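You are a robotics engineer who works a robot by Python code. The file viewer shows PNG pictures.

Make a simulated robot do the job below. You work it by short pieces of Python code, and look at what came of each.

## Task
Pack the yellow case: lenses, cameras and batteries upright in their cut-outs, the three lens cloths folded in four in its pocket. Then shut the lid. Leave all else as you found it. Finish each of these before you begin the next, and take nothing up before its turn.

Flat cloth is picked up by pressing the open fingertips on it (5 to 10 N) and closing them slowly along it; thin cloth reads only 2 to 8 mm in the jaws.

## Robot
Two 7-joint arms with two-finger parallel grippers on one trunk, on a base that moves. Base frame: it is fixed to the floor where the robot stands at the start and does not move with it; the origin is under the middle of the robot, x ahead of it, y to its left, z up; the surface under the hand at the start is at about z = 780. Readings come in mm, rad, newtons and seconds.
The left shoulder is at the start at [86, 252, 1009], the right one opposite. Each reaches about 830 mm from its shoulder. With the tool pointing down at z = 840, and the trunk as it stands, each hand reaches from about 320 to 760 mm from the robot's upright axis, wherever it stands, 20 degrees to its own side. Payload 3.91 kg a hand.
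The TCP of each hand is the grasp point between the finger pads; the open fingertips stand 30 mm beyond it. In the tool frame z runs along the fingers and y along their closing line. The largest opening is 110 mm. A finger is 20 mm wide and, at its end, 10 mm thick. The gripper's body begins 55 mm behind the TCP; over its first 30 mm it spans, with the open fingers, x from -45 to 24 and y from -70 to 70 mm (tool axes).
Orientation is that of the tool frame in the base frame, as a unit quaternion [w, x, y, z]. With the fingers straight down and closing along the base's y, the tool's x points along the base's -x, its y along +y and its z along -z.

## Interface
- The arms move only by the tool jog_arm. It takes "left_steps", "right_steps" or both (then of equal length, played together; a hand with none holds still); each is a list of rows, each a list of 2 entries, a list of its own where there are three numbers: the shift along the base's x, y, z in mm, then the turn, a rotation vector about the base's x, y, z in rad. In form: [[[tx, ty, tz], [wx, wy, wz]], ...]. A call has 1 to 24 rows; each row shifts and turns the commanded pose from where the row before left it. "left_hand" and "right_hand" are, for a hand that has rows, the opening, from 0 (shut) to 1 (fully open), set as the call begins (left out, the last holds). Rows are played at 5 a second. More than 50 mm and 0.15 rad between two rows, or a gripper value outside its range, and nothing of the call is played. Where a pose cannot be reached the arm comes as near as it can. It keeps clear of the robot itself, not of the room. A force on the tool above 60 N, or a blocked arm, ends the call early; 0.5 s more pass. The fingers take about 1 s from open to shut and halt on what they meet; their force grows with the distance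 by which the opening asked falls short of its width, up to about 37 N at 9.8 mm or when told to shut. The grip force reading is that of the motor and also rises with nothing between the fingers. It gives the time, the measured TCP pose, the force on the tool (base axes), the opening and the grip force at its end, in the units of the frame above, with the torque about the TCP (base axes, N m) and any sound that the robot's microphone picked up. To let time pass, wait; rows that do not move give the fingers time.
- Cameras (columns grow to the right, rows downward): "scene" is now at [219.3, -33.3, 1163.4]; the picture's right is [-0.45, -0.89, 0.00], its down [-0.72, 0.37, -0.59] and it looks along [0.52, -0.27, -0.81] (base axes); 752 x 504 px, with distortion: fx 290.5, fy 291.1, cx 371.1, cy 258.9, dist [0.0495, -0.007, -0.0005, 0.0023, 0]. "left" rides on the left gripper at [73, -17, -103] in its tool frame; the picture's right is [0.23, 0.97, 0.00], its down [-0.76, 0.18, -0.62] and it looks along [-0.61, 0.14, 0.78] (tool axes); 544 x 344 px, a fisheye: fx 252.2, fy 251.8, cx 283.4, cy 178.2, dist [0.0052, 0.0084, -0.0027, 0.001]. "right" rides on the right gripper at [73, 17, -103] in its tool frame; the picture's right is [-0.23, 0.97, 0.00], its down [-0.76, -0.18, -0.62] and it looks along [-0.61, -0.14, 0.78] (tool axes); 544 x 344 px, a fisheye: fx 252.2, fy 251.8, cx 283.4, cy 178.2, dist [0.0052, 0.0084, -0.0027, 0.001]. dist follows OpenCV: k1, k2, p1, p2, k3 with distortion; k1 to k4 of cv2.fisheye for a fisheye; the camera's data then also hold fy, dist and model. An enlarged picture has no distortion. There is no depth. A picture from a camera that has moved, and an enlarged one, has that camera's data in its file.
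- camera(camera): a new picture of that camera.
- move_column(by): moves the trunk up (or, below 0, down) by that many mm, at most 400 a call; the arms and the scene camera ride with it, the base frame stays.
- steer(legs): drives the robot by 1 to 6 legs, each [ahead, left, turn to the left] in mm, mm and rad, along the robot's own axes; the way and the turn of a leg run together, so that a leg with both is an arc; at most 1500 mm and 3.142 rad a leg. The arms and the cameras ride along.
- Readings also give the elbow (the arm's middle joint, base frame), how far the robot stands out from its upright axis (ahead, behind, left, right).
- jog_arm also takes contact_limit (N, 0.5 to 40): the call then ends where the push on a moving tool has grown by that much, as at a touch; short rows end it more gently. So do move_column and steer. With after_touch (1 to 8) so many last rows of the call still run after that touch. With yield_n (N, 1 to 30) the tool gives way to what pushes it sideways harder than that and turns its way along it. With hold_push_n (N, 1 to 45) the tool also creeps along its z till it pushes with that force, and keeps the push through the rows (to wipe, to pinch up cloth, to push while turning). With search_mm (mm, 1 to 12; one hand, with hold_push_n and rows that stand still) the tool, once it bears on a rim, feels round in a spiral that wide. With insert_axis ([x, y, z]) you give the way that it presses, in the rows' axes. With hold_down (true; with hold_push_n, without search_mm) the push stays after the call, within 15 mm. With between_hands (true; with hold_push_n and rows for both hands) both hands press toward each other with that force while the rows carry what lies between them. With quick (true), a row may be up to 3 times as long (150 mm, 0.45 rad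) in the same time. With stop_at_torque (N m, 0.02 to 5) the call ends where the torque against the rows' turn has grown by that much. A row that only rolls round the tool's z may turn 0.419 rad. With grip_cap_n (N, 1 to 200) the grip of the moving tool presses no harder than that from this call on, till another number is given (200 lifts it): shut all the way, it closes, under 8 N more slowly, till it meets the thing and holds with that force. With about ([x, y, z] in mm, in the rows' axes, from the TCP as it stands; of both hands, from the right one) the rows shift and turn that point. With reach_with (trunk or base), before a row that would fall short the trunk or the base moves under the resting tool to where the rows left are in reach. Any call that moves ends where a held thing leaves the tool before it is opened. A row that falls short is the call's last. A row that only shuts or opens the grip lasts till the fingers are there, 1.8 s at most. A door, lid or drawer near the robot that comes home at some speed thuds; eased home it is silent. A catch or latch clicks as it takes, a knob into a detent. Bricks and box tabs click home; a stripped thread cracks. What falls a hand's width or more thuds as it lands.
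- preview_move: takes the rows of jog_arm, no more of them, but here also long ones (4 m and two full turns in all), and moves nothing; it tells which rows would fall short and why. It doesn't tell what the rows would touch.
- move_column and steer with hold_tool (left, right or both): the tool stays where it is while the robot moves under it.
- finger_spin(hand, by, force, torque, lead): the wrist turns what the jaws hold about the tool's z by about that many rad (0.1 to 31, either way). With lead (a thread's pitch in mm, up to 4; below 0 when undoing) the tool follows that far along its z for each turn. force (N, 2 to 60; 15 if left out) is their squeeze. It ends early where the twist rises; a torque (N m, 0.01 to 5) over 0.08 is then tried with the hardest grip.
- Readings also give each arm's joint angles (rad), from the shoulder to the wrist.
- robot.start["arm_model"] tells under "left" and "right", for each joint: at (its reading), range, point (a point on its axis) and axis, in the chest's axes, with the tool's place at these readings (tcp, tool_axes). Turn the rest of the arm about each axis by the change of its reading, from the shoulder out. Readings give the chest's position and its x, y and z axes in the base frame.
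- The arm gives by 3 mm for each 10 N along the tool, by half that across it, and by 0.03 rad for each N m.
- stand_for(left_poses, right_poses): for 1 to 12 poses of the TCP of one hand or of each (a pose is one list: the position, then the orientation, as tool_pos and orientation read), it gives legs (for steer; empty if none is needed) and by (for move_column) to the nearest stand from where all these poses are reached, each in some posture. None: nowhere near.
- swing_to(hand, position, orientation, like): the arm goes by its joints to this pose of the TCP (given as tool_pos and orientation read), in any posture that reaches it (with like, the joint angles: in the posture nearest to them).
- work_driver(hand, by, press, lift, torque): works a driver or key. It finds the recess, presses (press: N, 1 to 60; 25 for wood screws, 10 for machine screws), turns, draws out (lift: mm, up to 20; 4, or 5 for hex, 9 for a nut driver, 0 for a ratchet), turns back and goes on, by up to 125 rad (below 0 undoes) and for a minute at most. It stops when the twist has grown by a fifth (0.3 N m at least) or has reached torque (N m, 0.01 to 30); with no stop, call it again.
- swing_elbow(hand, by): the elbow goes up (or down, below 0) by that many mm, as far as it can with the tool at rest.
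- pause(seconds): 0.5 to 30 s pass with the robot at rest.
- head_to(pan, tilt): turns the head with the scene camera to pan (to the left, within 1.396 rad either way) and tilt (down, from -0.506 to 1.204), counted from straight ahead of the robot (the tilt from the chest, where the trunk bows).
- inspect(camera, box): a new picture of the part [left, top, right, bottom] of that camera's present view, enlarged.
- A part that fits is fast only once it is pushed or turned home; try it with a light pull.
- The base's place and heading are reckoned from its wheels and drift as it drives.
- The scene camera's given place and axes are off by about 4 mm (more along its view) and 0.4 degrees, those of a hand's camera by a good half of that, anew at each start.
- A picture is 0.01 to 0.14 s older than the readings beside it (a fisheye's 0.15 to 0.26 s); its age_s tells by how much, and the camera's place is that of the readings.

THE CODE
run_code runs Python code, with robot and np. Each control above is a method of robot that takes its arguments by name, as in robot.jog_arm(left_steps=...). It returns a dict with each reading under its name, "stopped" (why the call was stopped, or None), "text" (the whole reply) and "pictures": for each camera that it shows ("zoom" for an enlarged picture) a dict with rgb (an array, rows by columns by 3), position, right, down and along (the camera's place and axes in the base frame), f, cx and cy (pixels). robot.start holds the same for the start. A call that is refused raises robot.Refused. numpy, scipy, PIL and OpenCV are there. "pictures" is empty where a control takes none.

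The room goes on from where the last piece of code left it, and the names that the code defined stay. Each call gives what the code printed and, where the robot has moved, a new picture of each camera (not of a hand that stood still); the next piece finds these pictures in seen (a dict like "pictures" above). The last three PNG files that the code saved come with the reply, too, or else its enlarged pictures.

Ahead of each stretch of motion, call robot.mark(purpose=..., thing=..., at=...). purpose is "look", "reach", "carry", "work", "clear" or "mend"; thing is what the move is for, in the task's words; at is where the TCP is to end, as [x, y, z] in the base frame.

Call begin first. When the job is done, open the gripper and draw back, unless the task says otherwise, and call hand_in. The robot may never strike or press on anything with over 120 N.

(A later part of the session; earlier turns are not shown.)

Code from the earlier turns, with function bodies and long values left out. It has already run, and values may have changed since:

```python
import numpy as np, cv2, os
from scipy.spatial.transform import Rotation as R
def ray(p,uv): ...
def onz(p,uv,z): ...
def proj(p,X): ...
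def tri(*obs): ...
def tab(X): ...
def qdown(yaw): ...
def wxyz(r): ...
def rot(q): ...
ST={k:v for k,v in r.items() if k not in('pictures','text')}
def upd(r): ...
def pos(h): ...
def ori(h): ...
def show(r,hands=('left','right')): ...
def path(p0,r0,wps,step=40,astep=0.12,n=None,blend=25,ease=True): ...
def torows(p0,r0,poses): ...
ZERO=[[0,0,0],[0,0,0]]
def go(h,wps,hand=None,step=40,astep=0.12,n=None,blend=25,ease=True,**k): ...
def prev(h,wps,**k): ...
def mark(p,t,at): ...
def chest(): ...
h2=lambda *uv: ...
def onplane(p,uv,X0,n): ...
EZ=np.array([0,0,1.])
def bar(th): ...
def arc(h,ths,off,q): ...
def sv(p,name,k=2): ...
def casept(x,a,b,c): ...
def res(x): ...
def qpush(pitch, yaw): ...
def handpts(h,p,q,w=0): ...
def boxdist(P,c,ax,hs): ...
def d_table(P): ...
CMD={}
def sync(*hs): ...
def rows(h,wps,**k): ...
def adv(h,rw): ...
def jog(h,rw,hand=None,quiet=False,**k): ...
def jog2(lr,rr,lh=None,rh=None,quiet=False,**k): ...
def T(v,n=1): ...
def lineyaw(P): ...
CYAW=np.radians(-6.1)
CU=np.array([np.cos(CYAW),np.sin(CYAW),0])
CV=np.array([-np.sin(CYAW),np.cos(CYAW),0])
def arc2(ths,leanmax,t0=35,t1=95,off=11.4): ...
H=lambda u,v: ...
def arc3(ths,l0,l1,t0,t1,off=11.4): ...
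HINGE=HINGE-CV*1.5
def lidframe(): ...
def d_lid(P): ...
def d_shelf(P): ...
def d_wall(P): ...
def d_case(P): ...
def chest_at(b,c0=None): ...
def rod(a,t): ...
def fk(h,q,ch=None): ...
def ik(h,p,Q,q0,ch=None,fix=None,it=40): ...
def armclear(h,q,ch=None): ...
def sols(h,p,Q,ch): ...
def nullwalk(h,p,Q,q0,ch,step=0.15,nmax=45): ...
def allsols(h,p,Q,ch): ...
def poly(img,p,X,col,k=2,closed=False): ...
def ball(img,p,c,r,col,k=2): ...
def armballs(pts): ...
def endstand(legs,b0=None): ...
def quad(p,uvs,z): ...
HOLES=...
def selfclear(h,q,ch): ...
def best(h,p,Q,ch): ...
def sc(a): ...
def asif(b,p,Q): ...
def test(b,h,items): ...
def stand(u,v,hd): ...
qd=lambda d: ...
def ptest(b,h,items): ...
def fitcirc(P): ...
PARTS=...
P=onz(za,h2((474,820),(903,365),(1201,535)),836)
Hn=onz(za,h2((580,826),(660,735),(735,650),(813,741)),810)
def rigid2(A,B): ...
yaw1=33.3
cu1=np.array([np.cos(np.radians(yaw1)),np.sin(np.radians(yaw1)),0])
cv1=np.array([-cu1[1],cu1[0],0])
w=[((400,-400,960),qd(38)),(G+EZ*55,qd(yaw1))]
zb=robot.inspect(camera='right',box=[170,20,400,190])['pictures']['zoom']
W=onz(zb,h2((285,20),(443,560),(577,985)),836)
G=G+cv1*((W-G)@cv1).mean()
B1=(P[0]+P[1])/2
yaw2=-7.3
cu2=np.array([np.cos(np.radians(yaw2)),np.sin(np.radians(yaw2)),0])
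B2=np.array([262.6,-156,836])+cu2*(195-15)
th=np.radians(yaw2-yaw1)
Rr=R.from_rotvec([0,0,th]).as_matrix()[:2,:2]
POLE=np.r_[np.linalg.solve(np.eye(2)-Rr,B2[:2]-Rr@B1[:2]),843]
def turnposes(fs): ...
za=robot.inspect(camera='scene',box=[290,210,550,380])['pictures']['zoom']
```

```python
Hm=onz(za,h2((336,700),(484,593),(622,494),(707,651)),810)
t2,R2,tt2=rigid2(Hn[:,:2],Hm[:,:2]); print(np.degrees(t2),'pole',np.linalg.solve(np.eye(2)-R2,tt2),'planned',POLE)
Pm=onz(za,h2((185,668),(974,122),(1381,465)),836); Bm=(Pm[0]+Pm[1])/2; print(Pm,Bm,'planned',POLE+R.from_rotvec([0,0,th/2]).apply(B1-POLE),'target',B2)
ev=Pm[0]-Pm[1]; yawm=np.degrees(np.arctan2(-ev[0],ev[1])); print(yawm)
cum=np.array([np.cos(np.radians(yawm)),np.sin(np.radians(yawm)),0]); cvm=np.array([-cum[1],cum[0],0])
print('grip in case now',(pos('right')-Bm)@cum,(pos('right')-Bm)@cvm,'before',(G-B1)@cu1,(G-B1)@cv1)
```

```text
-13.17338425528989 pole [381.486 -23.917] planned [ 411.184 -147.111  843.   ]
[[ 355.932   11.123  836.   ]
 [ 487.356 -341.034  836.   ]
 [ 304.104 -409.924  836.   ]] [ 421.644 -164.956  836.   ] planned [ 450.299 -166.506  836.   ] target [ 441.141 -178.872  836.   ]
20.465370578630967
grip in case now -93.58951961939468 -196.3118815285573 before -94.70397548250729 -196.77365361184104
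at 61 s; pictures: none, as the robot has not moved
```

```python
GL=Pm[0]-cum*85-cvm*2; GL[2]=845; print(GL)
w=[((320,60,1060),qd(yawm)),(GL+EZ*55,qd(yawm))]
prev('left',w+[(GL,qd(yawm))])
print([int(d) for d in [boxdist(handpts('left',p,q,40),Bm+cum*45+EZ*110,[cum,cvm,EZ],[50,192,120]).min() for p,q in path(*CMD['left'],w)]])
mark("mend","yellow case",GL)
r=go('left',w,hand=40/110,step=45)
zb=robot.inspect(camera='left',box=[170,20,400,190])['pictures']['zoom']; sv(zb,'b.png')
```

```text
[276.996 -20.471 845.   ]
11 rows: every row is in reach
[64, 46, 35, 24, 14, 4, 0, 13, 22, 30]
t 63.3 stopped: None
left [278.9 -20.1 899.2] z [ 0.004 -0.001 -1.   ] yaw 20.7 F [-0.3, 0.4, 0.5] T [-0.06, -0.04, 0.0] w 39.8 g 0.0 q [1.656, 0.154, -1.794, 2.053, 1.255, -1.449, 2.306] elb [361.9, 274.2, 1135.9]
  > left joints allow a turn about the tool's z of: [5.411, -0.873]
at 63 s; pictures: scene, left, b.png
```

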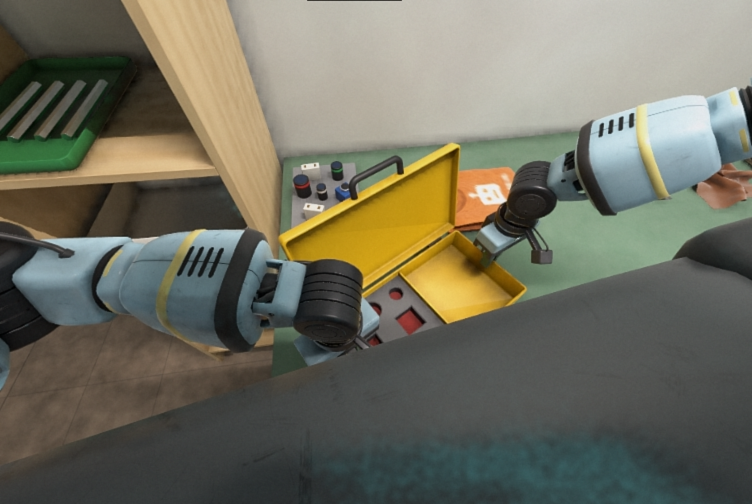

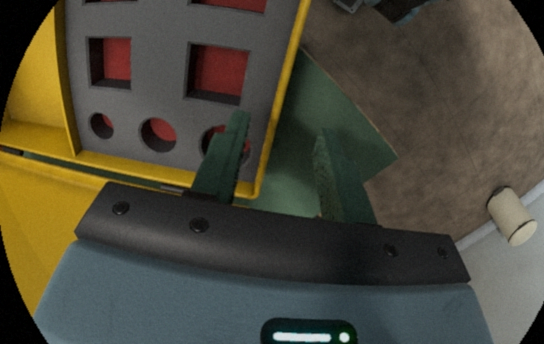

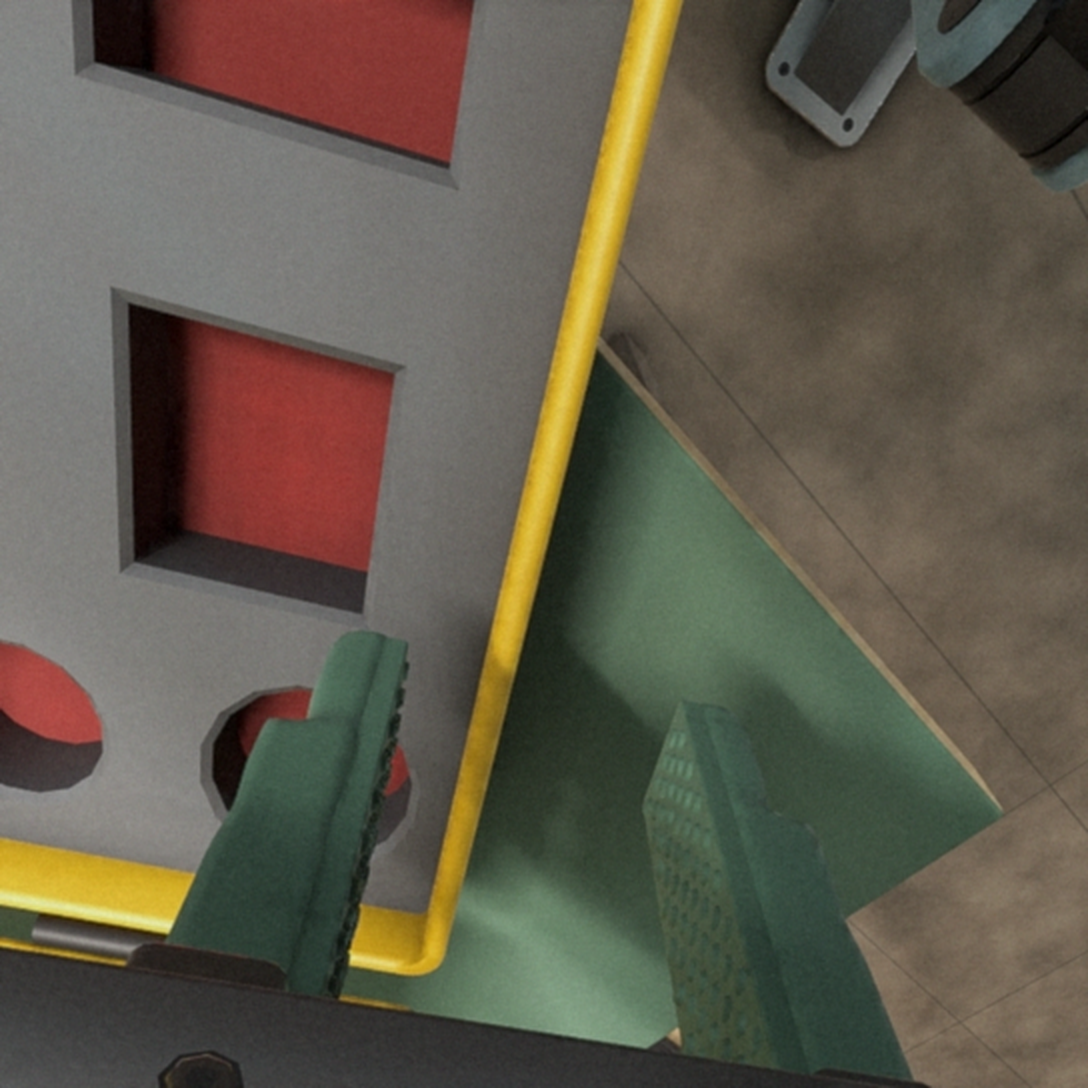

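```python
W=onz(zb,h2((657,10),(570,380),(432,950)),836); print(W,(W-GL)@cvm)
GL=GL+cvm*((W-GL)@cvm).mean(); GL[2]=847
r=go('left',[(GL,qd(yawm))],step=25)
r=jog('left',[ZERO],hand=0,grip_cap_n=200)
th=np.radians(yaw2-yawm); Rr=R.from_rotvec([0,0,th]).as_matrix()[:2,:2]
B2=np.array([262.6,-156,836])+cu2*(195-12)
POLE=np.r_[np.linalg.solve(np.eye(2)-Rr,B2[:2]-Rr@Bm[:2]),843]; print(POLE)
fs=[0.04,0.12,0.22,0.33,0.44,0.55,0.66,0.77,0.87,0.95,1]
pl,pr=pos('left'),pos('right')
lp=[(POLE+R.from_rotvec([0,0,th*f]).apply(pl-POLE),qd(yawm+np.degrees(th)*f)) for f in fs]
rp=[(POLE+R.from_rotvec([0,0,th*f]).apply(pr-POLE),qd(13+(yaw2-13)*f)) for f in fs]
lr,rr=torows(*CMD['left'],lp),torows(*CMD['right'],rp)
print(robot.preview_move(left_steps=lr,right_steps=rr)['text'])
mark("mend","yellow case",lp[-1][0])
if ST['left_gripper_width']>2: r=jog2(lr,rr)
```

```text
[[196.853 -56.537 836.   ]
 [237.58  -41.395 836.   ]
 [352.879   0.507 836.   ]] [-5.769 -5.823 -6.878]
t 64.3 stopped: None
left [280.9 -25.6 849.9] z [ 0.005 -0.005 -1.   ] yaw 20.7 F [0.4, 2.9, 11.0] T [-0.16, 0.02, -0.01] w 39.5 g 0.1 q [1.583, 0.131, -1.874, 1.958, 1.161, -1.375, 2.276] elb [354.0, 267.0, 1110.0]
  > left joints allow a turn about the tool's z of: [5.411, -1.222]
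t 65.3 stopped: None
left [280.2 -25.  850.1] z [ 0.008  0.001 -1.   ] yaw 20.4 F [-1.9, 7.0, 13.6] T [-0.05, 0.03, -0.28] w 4.8 g 36.8 q [1.585, 0.127, -1.876, 1.96, 1.162, -1.381, 2.274] elb [355.1, 266.1, 1110.0]
  > left joints allow a turn about the tool's z of: [5.411, -1.222]
[ 403.957 -217.568  843.   ]
every row is in reach
t 67.9 stopped: None
left [383.    9.3 849.5] z [-0.006 -0.006 -1.   ] yaw -6.8 F [-6.4, -2.9, 1.5] T [0.14, 0.13, 0.17] w 5.0 g 37.1 q [1.681, 0.232, -1.883, 1.749, 1.316, -1.255, 1.466] elb [360.1, 301.1, 1140.9]
right [ 325.2 -361.6  842.6] z [ 0.014 -0.001 -1.   ] yaw -6.9 F [1.3, 2.6, 0.3] T [-0.05, 0.13, 0.42] w 4.8 g 36.7 q [-0.86, 2.065, 0.393, 2.161, 1.21, -0.791, 1.241] elb [203.0, -539.9, 1254.0]
  > left joints allow a turn about the tool's z of: [4.538, -1.571]
  > right joints allow a turn about the tool's z of: [1.745, -4.538]
at 68 s; pictures: scene, right, left
```

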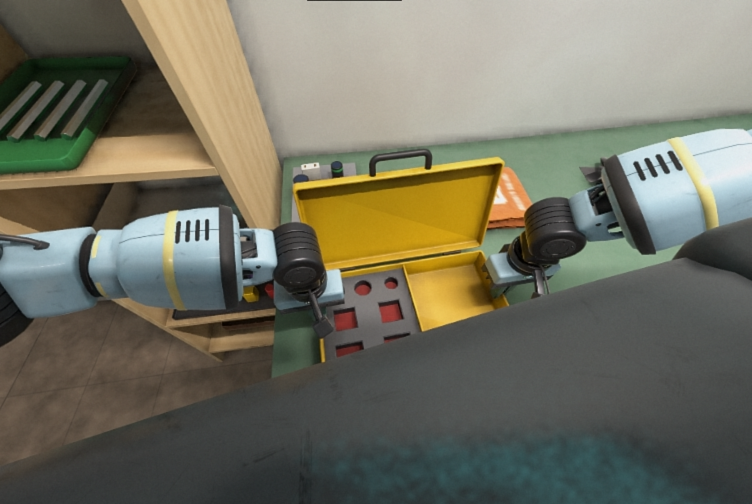

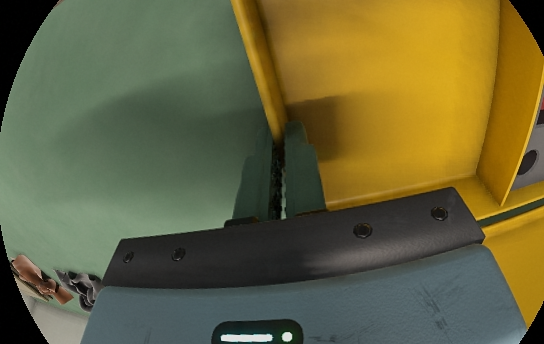

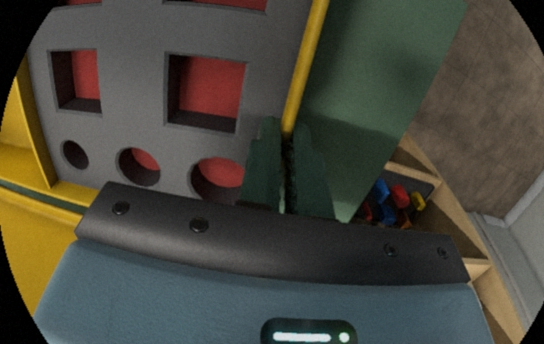

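```python
zA=robot.inspect(camera='left',box=[40,0,320,210])['pictures']['zoom']; sv(zA,'a.png')
mark("clear","yellow case",pos('left')+EZ*80)
r=jog2([ZERO],[ZERO],lh=30/110,rh=30/110)
if ST['left_gripper_width']>25 and ST['right_gripper_width']>25:
    r=jog2(rows('left',[(CMD['left'][0]+EZ*90-cu2*15,None)]),rows('right',[(CMD['right'][0]+EZ*90,None)]))
zB=robot.inspect(camera='left',box=[110,0,330,180])['pictures']['zoom']; sv(zB,'b.png')
```

```text
t 69.5 stopped: None
left [383.    9.2 849.5] z [-0.006 -0.006 -1.   ] yaw -6.8 F [-0.3, 0.0, 0.1] T [-0.01, -0.03, 0.0] w 29.8 g 0.0 q [1.681, 0.232, -1.881, 1.749, 1.314, -1.258, 1.47] elb [359.9, 301.0, 1139.9]
right [ 325.2 -362.9  842.5] z [ 0.004  0.004 -1.   ] yaw -7.5 F [0.0, 0.0, 0.1] T [0.0, 0.0, 0.0] w 29.8 g 0.1 q [-0.857, 2.063, 0.393, 2.154, 1.232, -0.792, 1.229] elb [203.0, -540.1, 1255.2]
  > left joints allow a turn about the tool's z of: [4.538, -1.571]
  > right joints allow a turn about the tool's z of: [1.745, -4.538]
t 70.8 stopped: None
left [370.5  12.8 939.1] z [ 0.002 -0.006 -1.   ] yaw -6.8 F [-0.2, 0.3, 0.3] T [-0.05, -0.02, 0.0] w 29.8 g 0.0 q [1.824, 0.283, -1.775, 1.918, 1.443, -1.377, 1.536] elb [364.9, 315.9, 1190.0]
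right [ 325.  -363.2  932.6] z [ 0.004  0.004 -1.   ] yaw -7.6 F [0.1, 0.0, 0.1] T [0.01, 0.02, 0.0] w 29.8 g 0.1 q [-0.485, 1.93, 0.33, 2.286, 1.436, -1.031, 1.082] elb [147.9, -559.9, 1282.0]
  > left joints allow a turn about the tool's z of: [4.538, -1.396]
  > right joints allow a turn about the tool's z of: [1.92, -4.014]
at 71 s; pictures: scene, right, left, a.png, b.png
```

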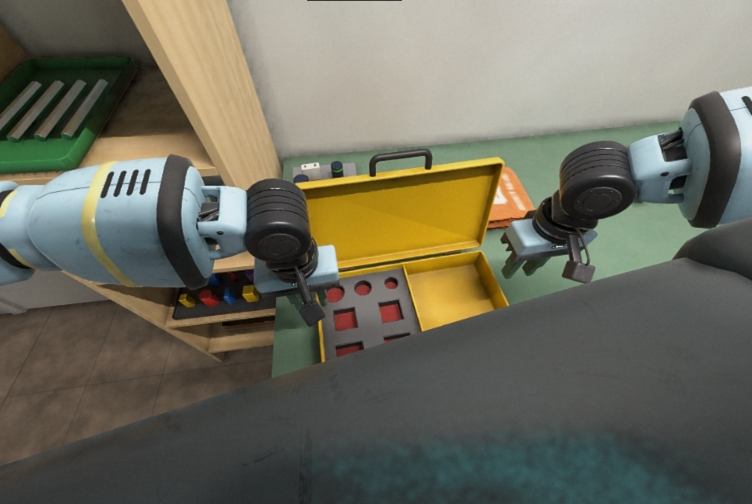

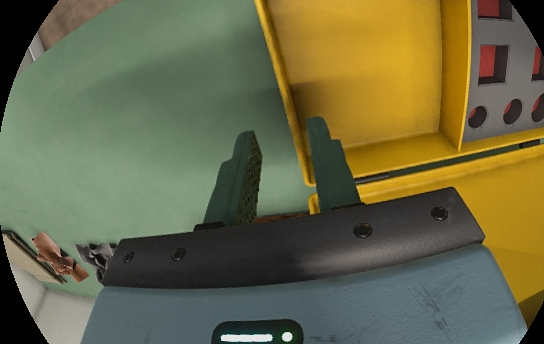

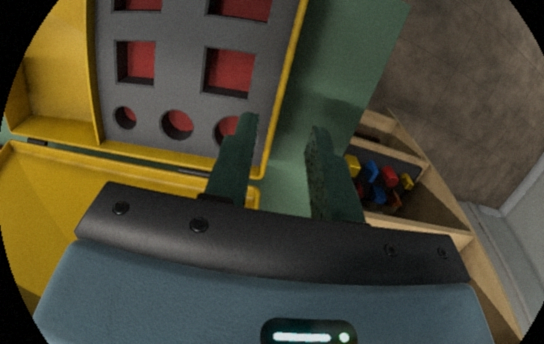

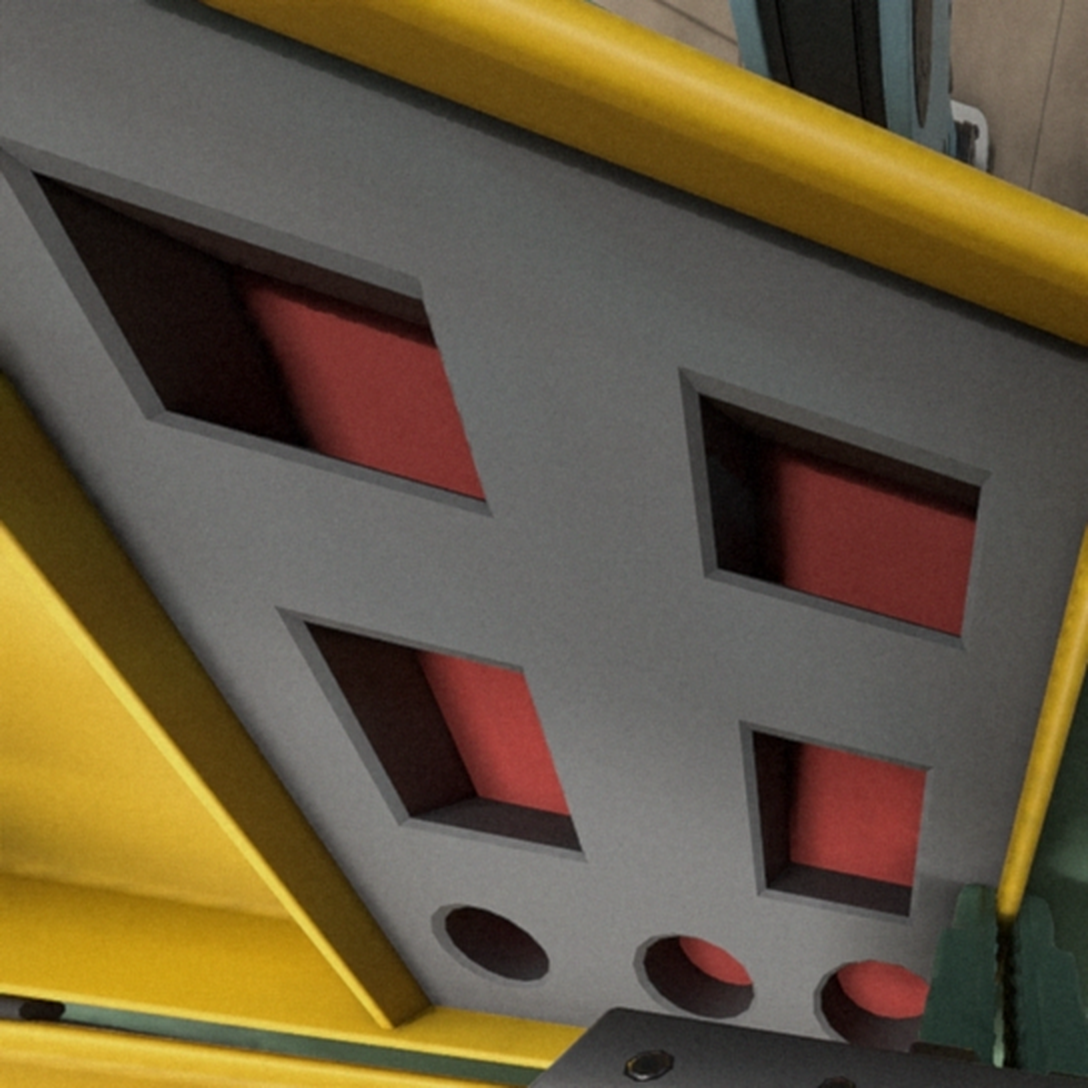

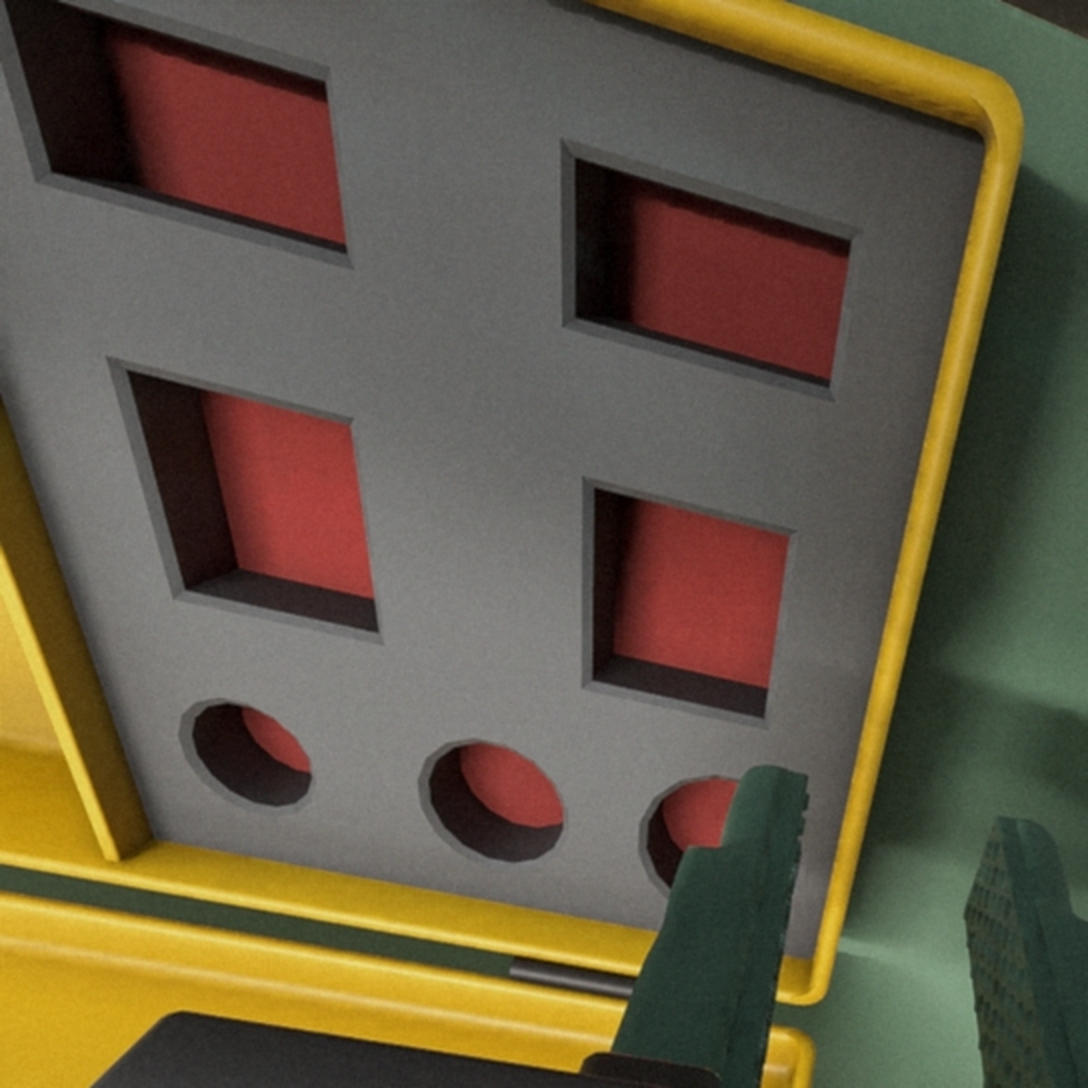

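```python
prs=dict(sqR=[((273,606),(105,356)),((528,666),(357,418)),((587,861),(383,644)),((397,823),(173,598))],
 sqL=[((740,720),(583,477)),((936,766),(799,529)),((911,923),(768,727)),((756,893),(582,685))],
 slL=[((679,366),(561,139)),((995,471),(862,232)),((965,650),(835,401)),((703,576),(561,326))],
 slR=[((421,277),(331,66)),((493,517),(353,270)),((147,417),(33,180))],
 div=[((392,1029),(117,863)),((433,1006),(157,839))],floor=[((476,797),(237,568)),((790,862),(613,652))])
TR={}
for k,v in prs.items():
    TR[k]=np.array([tri((zA,H(*a)),(zB,H(*b)))[0] for a,b in v]); print(k,TR[k].tolist(),[tri((zA,H(*a)),(zB,H(*b)))[1][0] for a,b in v])
for z in(810,815,820):
    print(z,quad(zB,[b for a,b in prs['sqL']],z),quad(zA,[a for a,b in prs['sqL']],z))
```

```text
sqR [[320.9, -155.5, 821.9], [326.5, -108.5, 819.1], [373.9, -114.3, 820.2], [367.8, -160.7, 821.7]] [0.1, 0.0, 0.1, 0.1]
sqL [[332.0, -61.1, 820.3], [337.7, -13.4, 817.0], [384.5, -19.7, 819.4], [377.7, -65.8, 822.4]] [0.0, 0.1, 0.3, 0.0]
slL [[278.2, -58.9, 820.9], [285.0, -3.1, 824.1], [312.3, -7.0, 817.3], [305.7, -62.5, 820.7]] [0.0, 0.2, 0.2, 0.1]
slR [[273.3, -98.2, 820.4], [301.3, -102.0, 820.2], [294.5, -158.2, 820.1]] [0.1, 0.0, 0.0]
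div [[436.6, -193.9, 834.6], [434.7, -189.7, 823.7]] [0.0, 0.1]
floor [[366.2, -158.1, 799.4], [376.1, -63.3, 800.7]] [0.2, 0.2]
810 (array([360.9, -42.1, 810. ]), array([50.4, 49.8, 49.7, 49. ]), array([-5.9, -7.4, -6.8, -6.6])) (array([361.8, -43.4, 810. ]), array([52.2, 50.9, 51.1, 50.7]), array([-6. , -8.3, -6.2, -7.1]))
815 (array([359.4, -41.1, 815. ]), array([49.3, 48.7, 48.7, 47.9]), array([-5.9, -7.4, -6.8, -6.6])) (array([359.9, -41.8, 815. ]), array([50.3, 49.2, 49.3, 49. ]), array([-6. , -8.3, -6.2, -7.1]))
820 (array([358. , -40.1, 820. ]), array([48.2, 47.6, 47.6, 46.9]), array([-5.9, -7.4, -6.8, -6.6])) (array([358. , -40.3, 820. ]), array([48.5, 47.4, 47.5, 47.2]), array([-6. , -8.3, -6.2, -7.1]))
at 71 s; pictures: none, as the robot has not moved
```

```python
def setcase(sqL,yaw):
    global CYAW,CU,CV,HINGE,HOLES,SQL
    CYAW=np.radians(yaw); CU=np.array([np.cos(CYAW),np.sin(CYAW),0]); CV=np.array([-CU[1],CU[0],0]); SQL=np.array([sqL[0],sqL[1],820.3])
    HOLES={k:SQL+CU*a+CV*b for k,(a,b) in dict(red=(64,16),green=(64,-48),white=(64,-112),sqL=(0,0),sqR=(0,-96),slL=(-64,0),slR=(-64,-96)).items()}
    HINGE=SQL+CU*101-CV*138; HINGE[2]=843
setcase((358,-40.2),-6.8)
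def leg_to(b):
    x,y,a=ST['robot x, y, heading']; t=b[2]-a; d=R.from_rotvec([0,0,-a]).apply([b[0]-x,b[1]-y,0])[:2]
    if abs(t)<1e-6: return [float(d[0]),float(d[1]),0.]
    s,c=np.sin(t)/t,(1-np.cos(t))/t; f=np.linalg.solve([[s,-c],[c,s]],d); return [float(f[0]),float(f[1]),float(t)]
def steer(legs,**k):
    r=upd(robot.steer(legs=legs,**k)); sync(); show(r); print('base',ST['robot x, y, heading'],'uv',tab(np.array([ST['robot x, y, heading'][:2]]))[0].round(0),'chest',ST['chest position']); return r
mark("reach","lens (red ring)",PARTS['red'])
r=go('left',[((385,90,1060),qd(10)),((420,200,1140),qd(30))],hand=58/110,step=45)
S1=stand(-100,-425,-17)
r=steer([leg_to(S1)])
```

```text
t 72.8 stopped: None
left [ 421.3  200.3 1139.8] z [ 0.004 -0.005 -1.   ] yaw 30.7 F [0.0, -0.1, 0.4] T [0.02, 0.01, 0.0] w 57.8 g 0.1 q [2.168, 0.808, -1.569, 1.974, 1.84, -1.679, 1.719] elb [278.9, 471.9, 1286.1]
  > left joints allow a turn about the tool's z of: [4.712, -1.222]
t 75.7 stopped: None
left [ 566.  -195.4 1139.8] z [ 0.003 -0.006 -1.   ] yaw 14.1 F [0.2, 0.5, 0.3] T [-0.08, 0.03, 0.0] w 57.8 g 0.0 q [2.166, 0.808, -1.569, 1.976, 1.838, -1.681, 1.717] elb [507.0, 105.0, 1285.9]
right [ 313.5 -707.8  933.4] z [ 0.004  0.001 -1.   ] yaw -24.1 F [-0.1, -0.1, 0.2] T [0.01, -0.01, -0.01] w 29.8 g 0.0 q [-0.489, 1.934, 0.332, 2.286, 1.436, -1.03, 1.084] elb [87.9, -846.9, 1283.1]
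base [104.3, -266.8, -0.287] uv [-102. -423.] chest [122.9, -272.6, 1220.1]
at 76 s; pictures: scene, right, left
```

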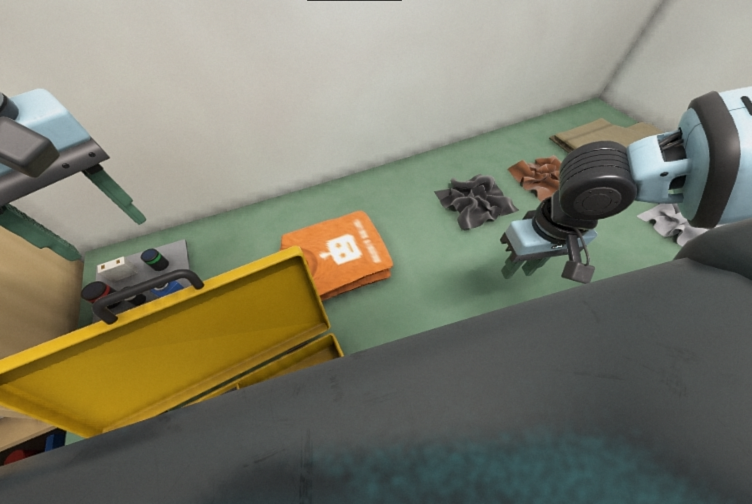

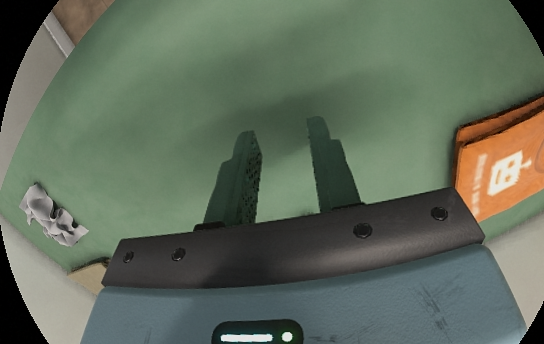

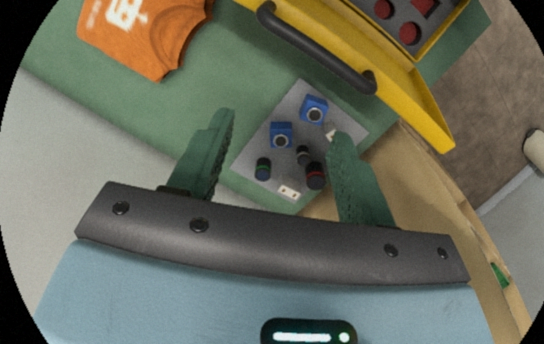

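```python
def handpts(h,p,q,w=0):
    pts=[]
    for x in(-10,10):
        for s in(-1,1):
            pts+= [[x,s*(w/2+10),30],[x,s*w/2,30],[x,s*(w/2+16),0],[x,s*(w/2+18),-28],[x,s*(w/2+20),-55]]
    for x in(-24,24):
        for y in(-72,-36,0,36,72):
            for z in(-55,-85,-120): pts.append([x,y,z])
    for y in(-22,22):
        for z in(-55,-90,-125): pts.append([-46,y,z])
    cy=-17 if h=='left' else 17
    for dx in(-12,28):
        for dy in(-18,18):
            for dz in(-32,12): pts.append([73+dx,cy+dy,-103+dz])
    for a in np.arange(0,6.28,0.785):
        for z in(-130,-160): pts.append([42*np.cos(a),42*np.sin(a),z])
    return np.array(p)+q.apply(np.array(pts,float))
def simulate(h,wps,w=60,verbose=True,q0=None,start=None,**k):
    q=np.array(q0 if q0 is not None else ST[h+'_joint angles']); ch=chest(); out=[]
    for p,Q in path(*(start or CMD[h]),wps,**k):
        q,ok=ik(h,p,Q,q,ch); Hp=handpts(h,p,Q,w); c=armclear(h,q,ch)
        out.append((p,ok,c[0],c[1],d_lid(Hp).min(),min(d_shelf(Hp).min(),d_wall(Hp).min()),fk(h,q,ch)[2][3],q.copy()))
    if verbose:
        print('ok',all(o[1] for o in out),'arm-lid %d arm-shelf %d hand-lid %d hand-shelf %d'%tuple(min(o[i] for o in out) for i in(2,3,4,5)),'end elbow',out[-1][6].round(0),'end clear',np.round(out[-1][2:4]),out[-1][7].round(2))
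    return out
def nowclear(h='left'): print('arm clear lid/shelf',np.round(armclear(h,ST[h+'_joint angles'])))
nowclear()
RED=np.array(PARTS['red'])
w=[((700,-70,1090),qd(22)),((764,-19,950),qd(22)),((764,-19,860),qd(22))]
o=simulate('left',w); prev('left',w)
for x in o: print(x[0].round(0),np.round(x[2:6]),x[6].round(0))
zt4=robot.inspect(camera='left',box=[215,65,385,215])['pictures']['zoom']; sv(zt4,'a.png')
```

```text
arm clear lid/shelf [192.  47.]
ok True arm-lid 88 arm-shelf -15 hand-lid 48 hand-shelf 32 end elbow [ 506.  113. 1157.] end clear [ 88. -10.] [ 1.66  0.84 -1.74  1.12  1.59 -1.21  0.96]
13 rows: every row is in reach
[ 579. -183. 1135.] [191.  49.  49. 225.] [ 504.  114. 1282.]
[ 605. -159. 1125.] [190.  53.  63. 197.] [ 498.  128. 1273.]
[ 631. -135. 1116.] [193.  42.  89. 169.] [ 493.  139. 1266.]
[ 657. -110. 1106.] [199.  30. 110. 141.] [ 489.  146. 1260.]
[ 683.  -86. 1096.] [198.  18. 126. 113.] [ 487.  150. 1255.]
[ 704.  -67. 1078.] [190.   5. 136.  90.] [ 487.  152. 1247.]
[ 720.  -54. 1047.] [174.  -4. 130.  75.] [ 489.  151. 1236.]
[ 734.  -43. 1016.] [158. -10. 131.  61.] [ 492.  147. 1224.]
[749. -31. 984.] [144. -14. 127.  47.] [ 496.  142. 1211.]
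[761. -22. 951.] [130. -16. 129.  36.] [ 500.  134. 1198.]
[764. -19. 915.] [113. -14. 132.  33.] [ 503.  126. 1183.]
[764. -19. 878.] [ 96. -12. 131.  33.] [ 505.  118. 1166.]
[764. -19. 860.] [ 88. -10. 134.  33.] [ 506.  113. 1157.]
at 76 s; pictures: scene, a.png
```

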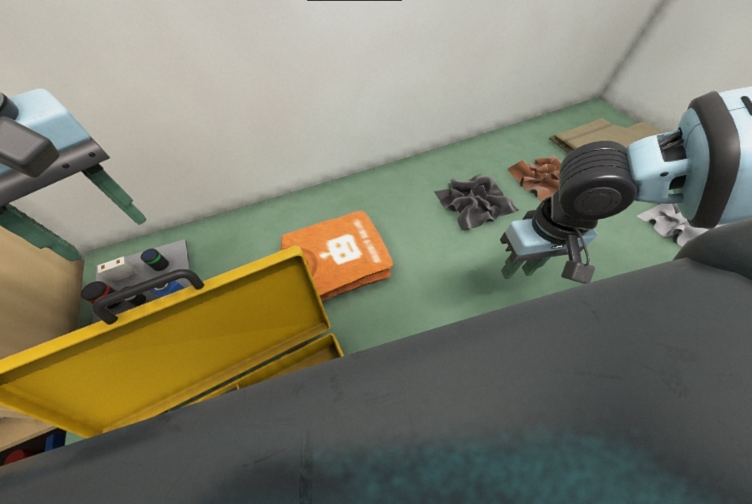

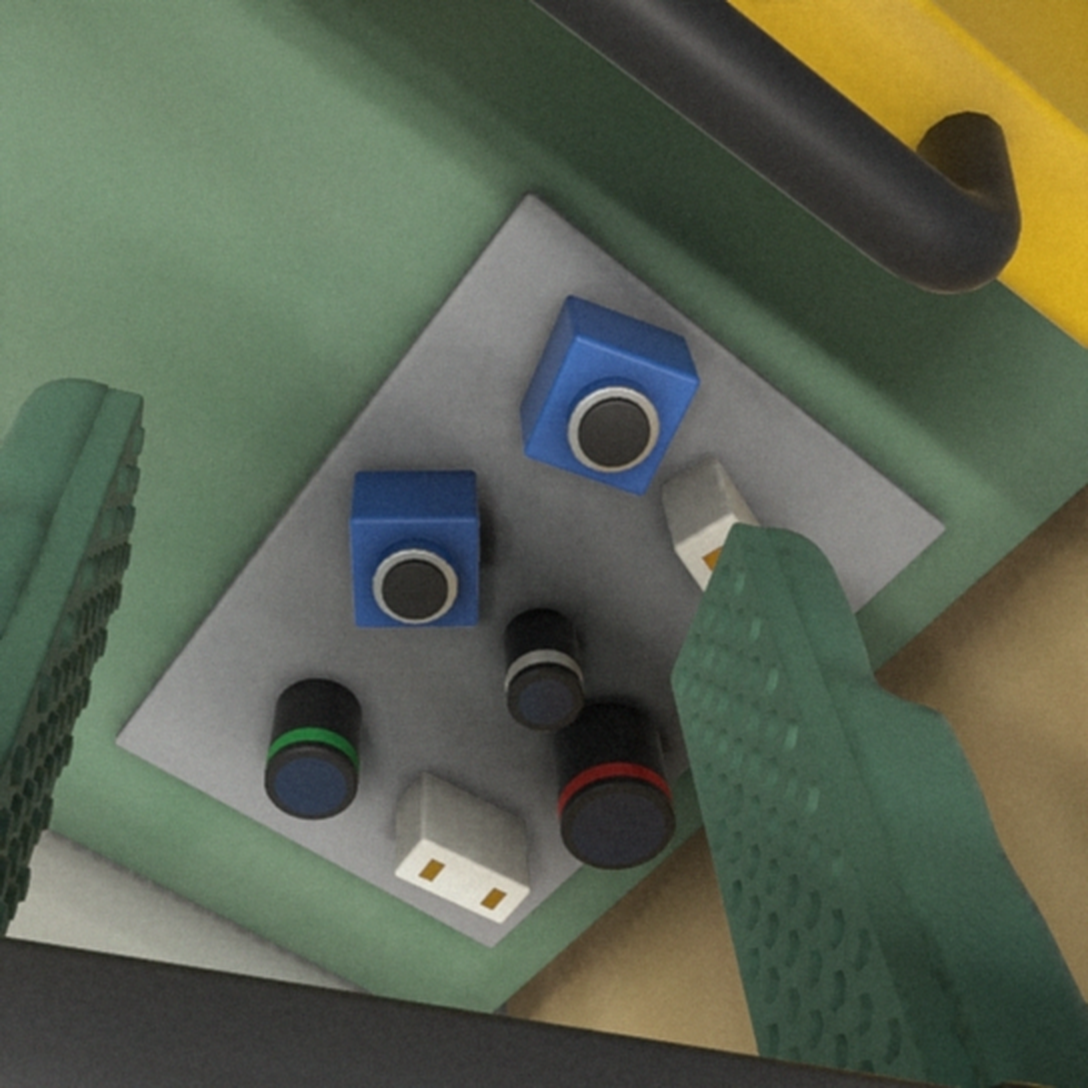

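```python
S=nullwalk('left',*CMD['left'],np.array(ST['left_joint angles']),chest(),step=0.2)
S=sorted(S,key=lambda q:q[0])
for q in S:
    e=fk('left',q)[2][3]
    if e[2]<1250: continue
    o=simulate('left',w,q0=q,verbose=False)
    print(q.round(2),e.round(0),'ok',all(x[1] for x in o),[int(min(x[i] for x in o)) for i in(2,3)],o[-1][6].round(0),o[-1][7].round(2))
print()
for q in sorted(allsols('left',(764,-19,860),qd(22),chest()),key=lambda q:q[2])[::3]:
    print(q.round(2),fk('left',q)[2][3].round(0),np.round(armclear('left',q)))
```

```text
[ 2.06  0.8  -1.43  1.97  1.79 -1.76  1.74] [ 513.  102. 1264.] ok True [83, -16] [ 502.  116. 1144.] [ 1.59  0.84 -1.6   1.12  1.5  -1.27  0.96]
[ 2.17  0.81 -1.57  1.98  1.84 -1.68  1.72] [ 507.  106. 1286.] ok True [88, -15] [ 506.  113. 1157.] [ 1.66  0.84 -1.74  1.12  1.59 -1.21  0.96]
[ 2.28  0.8  -1.71  1.97  1.89 -1.6   1.69] [ 500.  106. 1309.] ok True [91, -14] [ 510.  110. 1170.] [ 1.73  0.82 -1.88  1.12  1.67 -1.16  0.96]
[ 2.39  0.79 -1.84  1.97  1.93 -1.52  1.67] [ 492.  105. 1332.] ok True [95, -13] [ 514.  105. 1183.] [ 1.8   0.81 -2.01  1.12  1.75 -1.11  0.95]
[ 2.49  0.76 -1.97  1.97  1.99 -1.44  1.63] [ 483.  102. 1355.] ok True [98, -12] [ 518.   99. 1194.] [ 1.86  0.78 -2.14  1.12  1.84 -1.06  0.94]
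[ 2.59  0.72 -2.1   1.97  2.05 -1.36  1.59] [ 472.   96. 1378.] ok True [102, -8] [ 521.   92. 1205.] [ 1.91  0.76 -2.25  1.12  1.92 -1.01  0.92]
[ 2.69  0.67 -2.23  1.97  2.11 -1.28  1.55] [ 461.   87. 1401.] ok True [105, -4] [ 524.   85. 1215.] [ 1.96  0.73 -2.36  1.12  2.01 -0.96  0.9 ]
[ 2.77  0.62 -2.35  1.97  2.19 -1.2   1.49] [ 449.   76. 1423.] ok True [107, 1] [ 527.   77. 1224.] [ 2.    0.69 -2.46  1.12  2.1  -0.92  0.87]
[ 2.84  0.55 -2.45  1.97  2.27 -1.12  1.43] [ 435.   61. 1444.] ok True [108, 3] [ 528.   73. 1226.] [ 2.01  0.68 -2.49  1.11  2.13 -0.91  0.86]

[ 2.02  0.67 -2.51  1.11  2.15 -0.9   0.85] [ 529.   71. 1228.] [109.  15.]
[ 1.9   0.76 -2.21  1.11  1.9  -1.02  0.93] [ 520.   94. 1201.] [101.  -2.]
[ 1.74  0.82 -1.89  1.11  1.67 -1.16  0.96] [ 511.  109. 1171.] [92. -9.]
[ 1.56  0.84 -1.55  1.11  1.47 -1.29  0.96] [ 501.  116. 1139.] [83. -8.]
[ 1.38  0.82 -1.21  1.11  1.28 -1.42  0.93] [ 491.  114. 1106.] [68. -6.]
[ 1.22  0.75 -0.88  1.11  1.07 -1.54  0.88] [ 482.  103. 1073.] [52.  2.]
[ 1.1   0.65 -0.57  1.11  0.84 -1.67  0.79] [ 473.   82. 1041.] [30. 16.]
[ 1.03  0.51 -0.28  1.11  0.58 -1.77  0.67] [ 466.   51. 1014.] [ 2. 31.]
[ 1.01  0.36 -0.01  1.11  0.29 -1.84  0.52] [462.  13. 996.] [-33.  45.]
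[ 1.03  0.22  0.24  1.11 -0.   -1.86  0.35] [461. -29. 991.] [-57.  59.]
[ 1.08  0.07  0.49  1.11 -0.3  -1.84  0.18] [465. -71. 997.] [-62.  59.]
[ 1.17 -0.05  0.75  1.11 -0.59 -1.77  0.03] [ 471. -110. 1015.] [-57.  59.]
[ 1.29 -0.15  1.02  1.11 -0.86 -1.66 -0.1 ] [ 481. -141. 1043.] [-43.  59.]
[ 1.43 -0.21  1.31  1.11 -1.12 -1.52 -0.19] [ 492. -162. 1080.] [-40.  59.]
[ 1.59 -0.23  1.61  1.11 -1.37 -1.36 -0.24] [ 504. -170. 1120.] [-15.  59.]
[ 1.75 -0.2   1.9   1.11 -1.62 -1.19 -0.26] [ 517. -166. 1162.] [25. 59.]
[ 1.88 -0.13  2.19  1.11 -1.88 -1.03 -0.22] [ 527. -149. 1200.] [63. 59.]
[ 1.99 -0.03  2.44  1.11 -2.17 -0.89 -0.14] [ 536. -122. 1230.] [95. 59.]
at 76 s; pictures: none, as the robot has not moved
```

```python
print('tray corners',onz(zt4,h2((530,194),(945,527),(493,947),(116,741)),790).round(0).tolist())
print('tops',[onz(zt4,H(*uv),z)[0].round(0).tolist() for uv,z in(((617,824),840),((545,697),830),((312,783),833),((614,430),837),((416,588),837))])
def lean(yaw,l):
    # l>0: the wrist lies farther from the camera's side (top leans away from the robot)
    return qd(yaw)*R.from_rotvec([0,np.radians(l),0])
print(lean(0,20).as_matrix()[:,2])
def nat(h,p,Q,ch,q3=-2.0):
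    q,ok=ik(h,np.array(p,float),Q,[1.8,0.6,q3,1.4,1.6,-1.2,1.0],ch,fix=2)
    if not ok or q[1]<-0.28: return None
    return armclear(h,q,ch)+(selfclear(h,q,ch)+25,),q
PK=dict(green=(lean(20,0),845),red=(lean(20,0),855),white=(lean(20,0),845),camA=(lean(7,20),842),camB=(lean(27,0),842),batA=(lean(-26,12),845),batB=(lean(-5,0),845))
PL=dict(red=lean(-7,0),green=lean(-7,0),white=lean(-7,0),sqL=lean(-7,20),sqR=lean(-7,0),slL=lean(-7,12),slR=lean(-7,0))
print('              grn red wht cmA cmB btA btB | red grn wht sqL sqR slL slR')
for hd in(-12,-22,-32):
  umax=-65-70*abs(np.sin(np.radians(hd+10.3)))/np.sin(np.radians(50))
  for v in(-430,-490,-550,-610):
    for u in(umax,umax-35,umax-70,umax-105):
      b=stand(u,v,hd); ch=chest_at(b)
      o=[nat('left',list(PARTS[k][:2])+[z],Q,ch) for k,(Q,z) in PK.items()]
      o2=[nat('left',list(HOLES[k][:2])+[855],Q,ch) for k,Q in PL.items()]
      print('%3d %4d %4d '%(hd,u,v),' '.join(map(sc,o)),'|',' '.join(map(sc,o2)))
```

```text
tray corners [[599.0, -147.0, 790.0], [630.0, 37.0, 790.0], [881.0, -5.0, 790.0], [851.0, -189.0, 790.0]]
tops [[764.0, -20.0, 840.0], [733.0, -67.0, 830.0], [803.0, -124.0, 833.0], [636.0, -100.0, 837.0], [711.0, -128.0, 837.0]]
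[-0.342  0.    -0.94 ]
              grn red wht cmA cmB btA btB | red grn wht sqL sqR slL slR
-12  -67 -430   60 -14   6  18  25   1  44 |  46  28   9  42   .   .   .
-12 -102 -430    .  10  28  37  54  15   . |  46  36  20  42   .   .   .
-12 -137 -430    .  33  49  28  43  32   . |  46  44  29  42  73   .   .
-12 -172 -430    .   .  27  17  29  22   . |  46  46  39  42  84  99   .
-12  -67 -490   56  16  34  36  54  23  43 |  46  46  28  42   .   .   .
-12 -102 -490    .  31  52  30  47  34   . |  46  46  36  42   .   .   .
-12 -137 -490    .   .  41  22  38  25   . |  46  46  44  42  94   .   .
-12 -172 -490    .   .   .  12  26  15   . |  46  46  46  42  99  99   .
-12  -67 -550   39  36  52  29  47  31   . |  46  46  46  42   .   .   .
-12 -102 -550    .  52  45  24  41  25   . |  46  46  46  42   .  99   .
-12 -137 -550    .   .  34  17  33  18   . |  46  46  46  42  99  99   .
-12 -172 -550    .   .   .   6   9   9   . |  46  46  46  42  99  99   .
-12  -67 -610   -4  57  46  23  40  23   . |  46  46  46  42   .  99   .
-12 -102 -610    .   .  39  18  35  19   . |  46  46  46  42  99  99   .
-12 -137 -610    .   .   .  12  20  13   . |  46  46  46  42  99  99   .
-12 -172 -610    .   .   .   .   .   .   . |  46  46  46  42  99  99  99
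-22  -83 -430   31 -23  -1  10   8  -7  16 |   .   .   .   .   .   .   .
-22 -118 -430   56  -3  16  27  37   8  48 |  46  33  15  42   .   .   .
-22 -153 -430    .  19  38  35  51  22   . |  46  41  24  42   .   .   .
-22 -188 -430    .  43  45  26  41  31   . |  46  46  34  42  79   .   .
-22  -83 -490   69   8  26  36  45  18  52 |  46   .   .  42   .   .   .
-22 -118 -490   52  23  44  35  53  31  26 |  46  46  33  42   .   .   .
-22 -153 -490    .  39  50  29  45  32   . |  46  46  41  42   .   .   .
-22 -188 -490    .   .  38  21  36  23   . |  46  46  46  42  98  99   .
-22  -83 -550   66  32  56  33  51  35  51 |  46  46   .  42   .   .   .
-22 -118 -550   19  43  51  28  45  29   . |  46  46  46  42   .   .   .
-22 -153 -550    .   .  44  23  39  24   . |  46  46  46  42   .  99   .
-22 -188 -550    .   .  28  16  31  17   . |  46  46  46  42  99  99   .
-22  -83 -610   31  52  50  27  44  27   . |  46  46  46  42   .  99   .
-22 -118 -610    .  28  46  23  40  24   . |  46  46  46  42   .  99   .
-22 -153 -610    .   .  37  18  31  19   . |  46  46  46  42  99  99   .
-22 -188 -610    .   .   .  10   8  11   . |  46  46  46  42  99  99   .
-32  -98 -430   16 -25  -3   4   0  -9   2 |   .   .   .   .   .   .   .
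-32 -133 -430   54  -8  11  22  26   6  41 |   .   .   .   .   .   .   .
-32 -168 -430   49  13  30  40  56  19  27 |  46  41  22  42   .   .   .
-32 -203 -430    .  31  53  32  48  34   . |  46  46  31  42   .   .   .
-32  -98 -490   56   6  24  35  39  19  47 |   .   .   .   .   .   .   .
-32 -133 -490   68  21  40  39  56  30  57 |  46   .   .  42   .   .   .
-32 -168 -490   28  34  55  33  50  36   . |  46  46  40  42   .   .   .
-32 -203 -490    .  51  47  27  42  28   . |  46  46  46  42   .   .   .
-32  -98 -550   77  32  58  36  54  37  67 |  46   .   .  42   .   .   .
-32 -133 -550   47  41  54  32  49  33   . |  46  46   .  42   .   .   .
-32 -168 -550    .  55  49  27  44  28   . |  46  46  46  42   .  99   .
-32 -203 -550    .   .  41  22  37  23   . |  46  46  46  42  99  99   .
-32  -98 -610   47  52  54  31  47  31   8 |  46  46   .  42   .  99   .
-32 -133 -610   11  54  50  28  43  28   . |  46  46  46  42   .  99   .
-32 -168 -610    .   .  45  23  36  24   . |  46  46  46  42  99  99   .
-32 -203 -610    .   .   .  17  22  18   . |  46  46  46  42  99  99   .
at 76 s; pictures: none, as the robot has not moved
```

```python
S1=stand(-98,-545,-22)
ptest(S1,'left',[(k,list(PARTS[k][:2])+[845],qd(20)) for k in('green','red')]+[('batB',list(PARTS['batB'][:2])+[845],qd(-5))]+[(k,list(HOLES[k][:2])+[855],qd(-7)) for k in('red','green','white')])
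mark("reach","lens (red ring)",PARTS['red'])
r=steer([leg_to(S1)])
r=upd(robot.head_to(pan=0.75,tilt=0.85))
r=upd(robot.swing_elbow(hand='left',by=65)); sync(); show(r,('left',))
w=[((690,-90,1100),qd(22)),((764,-20,950),qd(22)),((764,-20,860),qd(22))]
o=simulate('left',w); prev('left',w)
```

```text
green [789.  64. 845.] every row is in reach
   red [743. 166. 845.] every row is in reach
   batB [800. 136. 845.] every row is in reach
   red [405. 120. 855.] left hand would fall short: row 1, 2 (row 1: joint 4 at its end (1 is at the shoulder); short by 137.0 mm and 0.105 rad; another posture of the arm reaches the last pose; with reach_with the robot looks for a place from which the rows are in reach)
   green [404.  56. 855.] left hand would fall short: row 1, 2 (row 1: joint 4 at its end (1 is at the shoulder); short by 128.0 mm and 0.105 rad; another posture of the arm reaches the last pose; with reach_with the robot looks for a place from which the rows are in reach)
   white [402.  -8. 855.] left hand would fall short: row 1, 2 (row 1: joint 4 at its end (1 is at the shoulder); short by 107.0 mm and 0.105 rad; another posture of the arm reaches the last pose; with reach_with the robot looks for a place from which the rows are in reach)
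t 77.8 stopped: None
left [ 551.2 -361.  1139.4] z [ 0.002 -0.006 -1.   ] yaw 8.8 F [-0.2, 0.0, 0.4] T [-0.01, -0.03, -0.01] w 57.8 g 0.1 q [2.166, 0.808, -1.569, 1.976, 1.838, -1.681, 1.717] elb [519.9, -56.0, 1285.9]
right [ 252.7 -847.9  932.7] z [ 0.005  0.003 -1.   ] yaw -29.4 F [0.0, -0.1, 0.2] T [0.01, 0.0, 0.0] w 29.8 g 0.0 q [-0.489, 1.934, 0.332, 2.286, 1.436, -1.03, 1.084] elb [14.9, -965.1, 1282.9]
base [85.1, -391.2, -0.379] uv [ -99. -549.] chest [102.9, -397.4, 1219.8]
t 80.8 stopped: None
left [ 551.4 -360.2 1139.1] z [ 0.002 -0.004 -1.   ] yaw 8.9 F [0.0, 0.2, 0.1] T [-0.02, 0.0, 0.0] w 57.8 g 0.1 q [2.447, 0.773, -1.922, 1.976, 1.963, -1.475, 1.648] elb [498.8, -56.1, 1346.0]
ok True arm-lid 81 arm-shelf 32 hand-lid 57 hand-shelf 33 end elbow [ 492.   15. 1191.] end clear [81. 38.] [ 1.84  1.04 -2.15  0.98  1.93 -1.06  0.62]
16 rows: every row is in reach
at 81 s; pictures: scene, right, left
```

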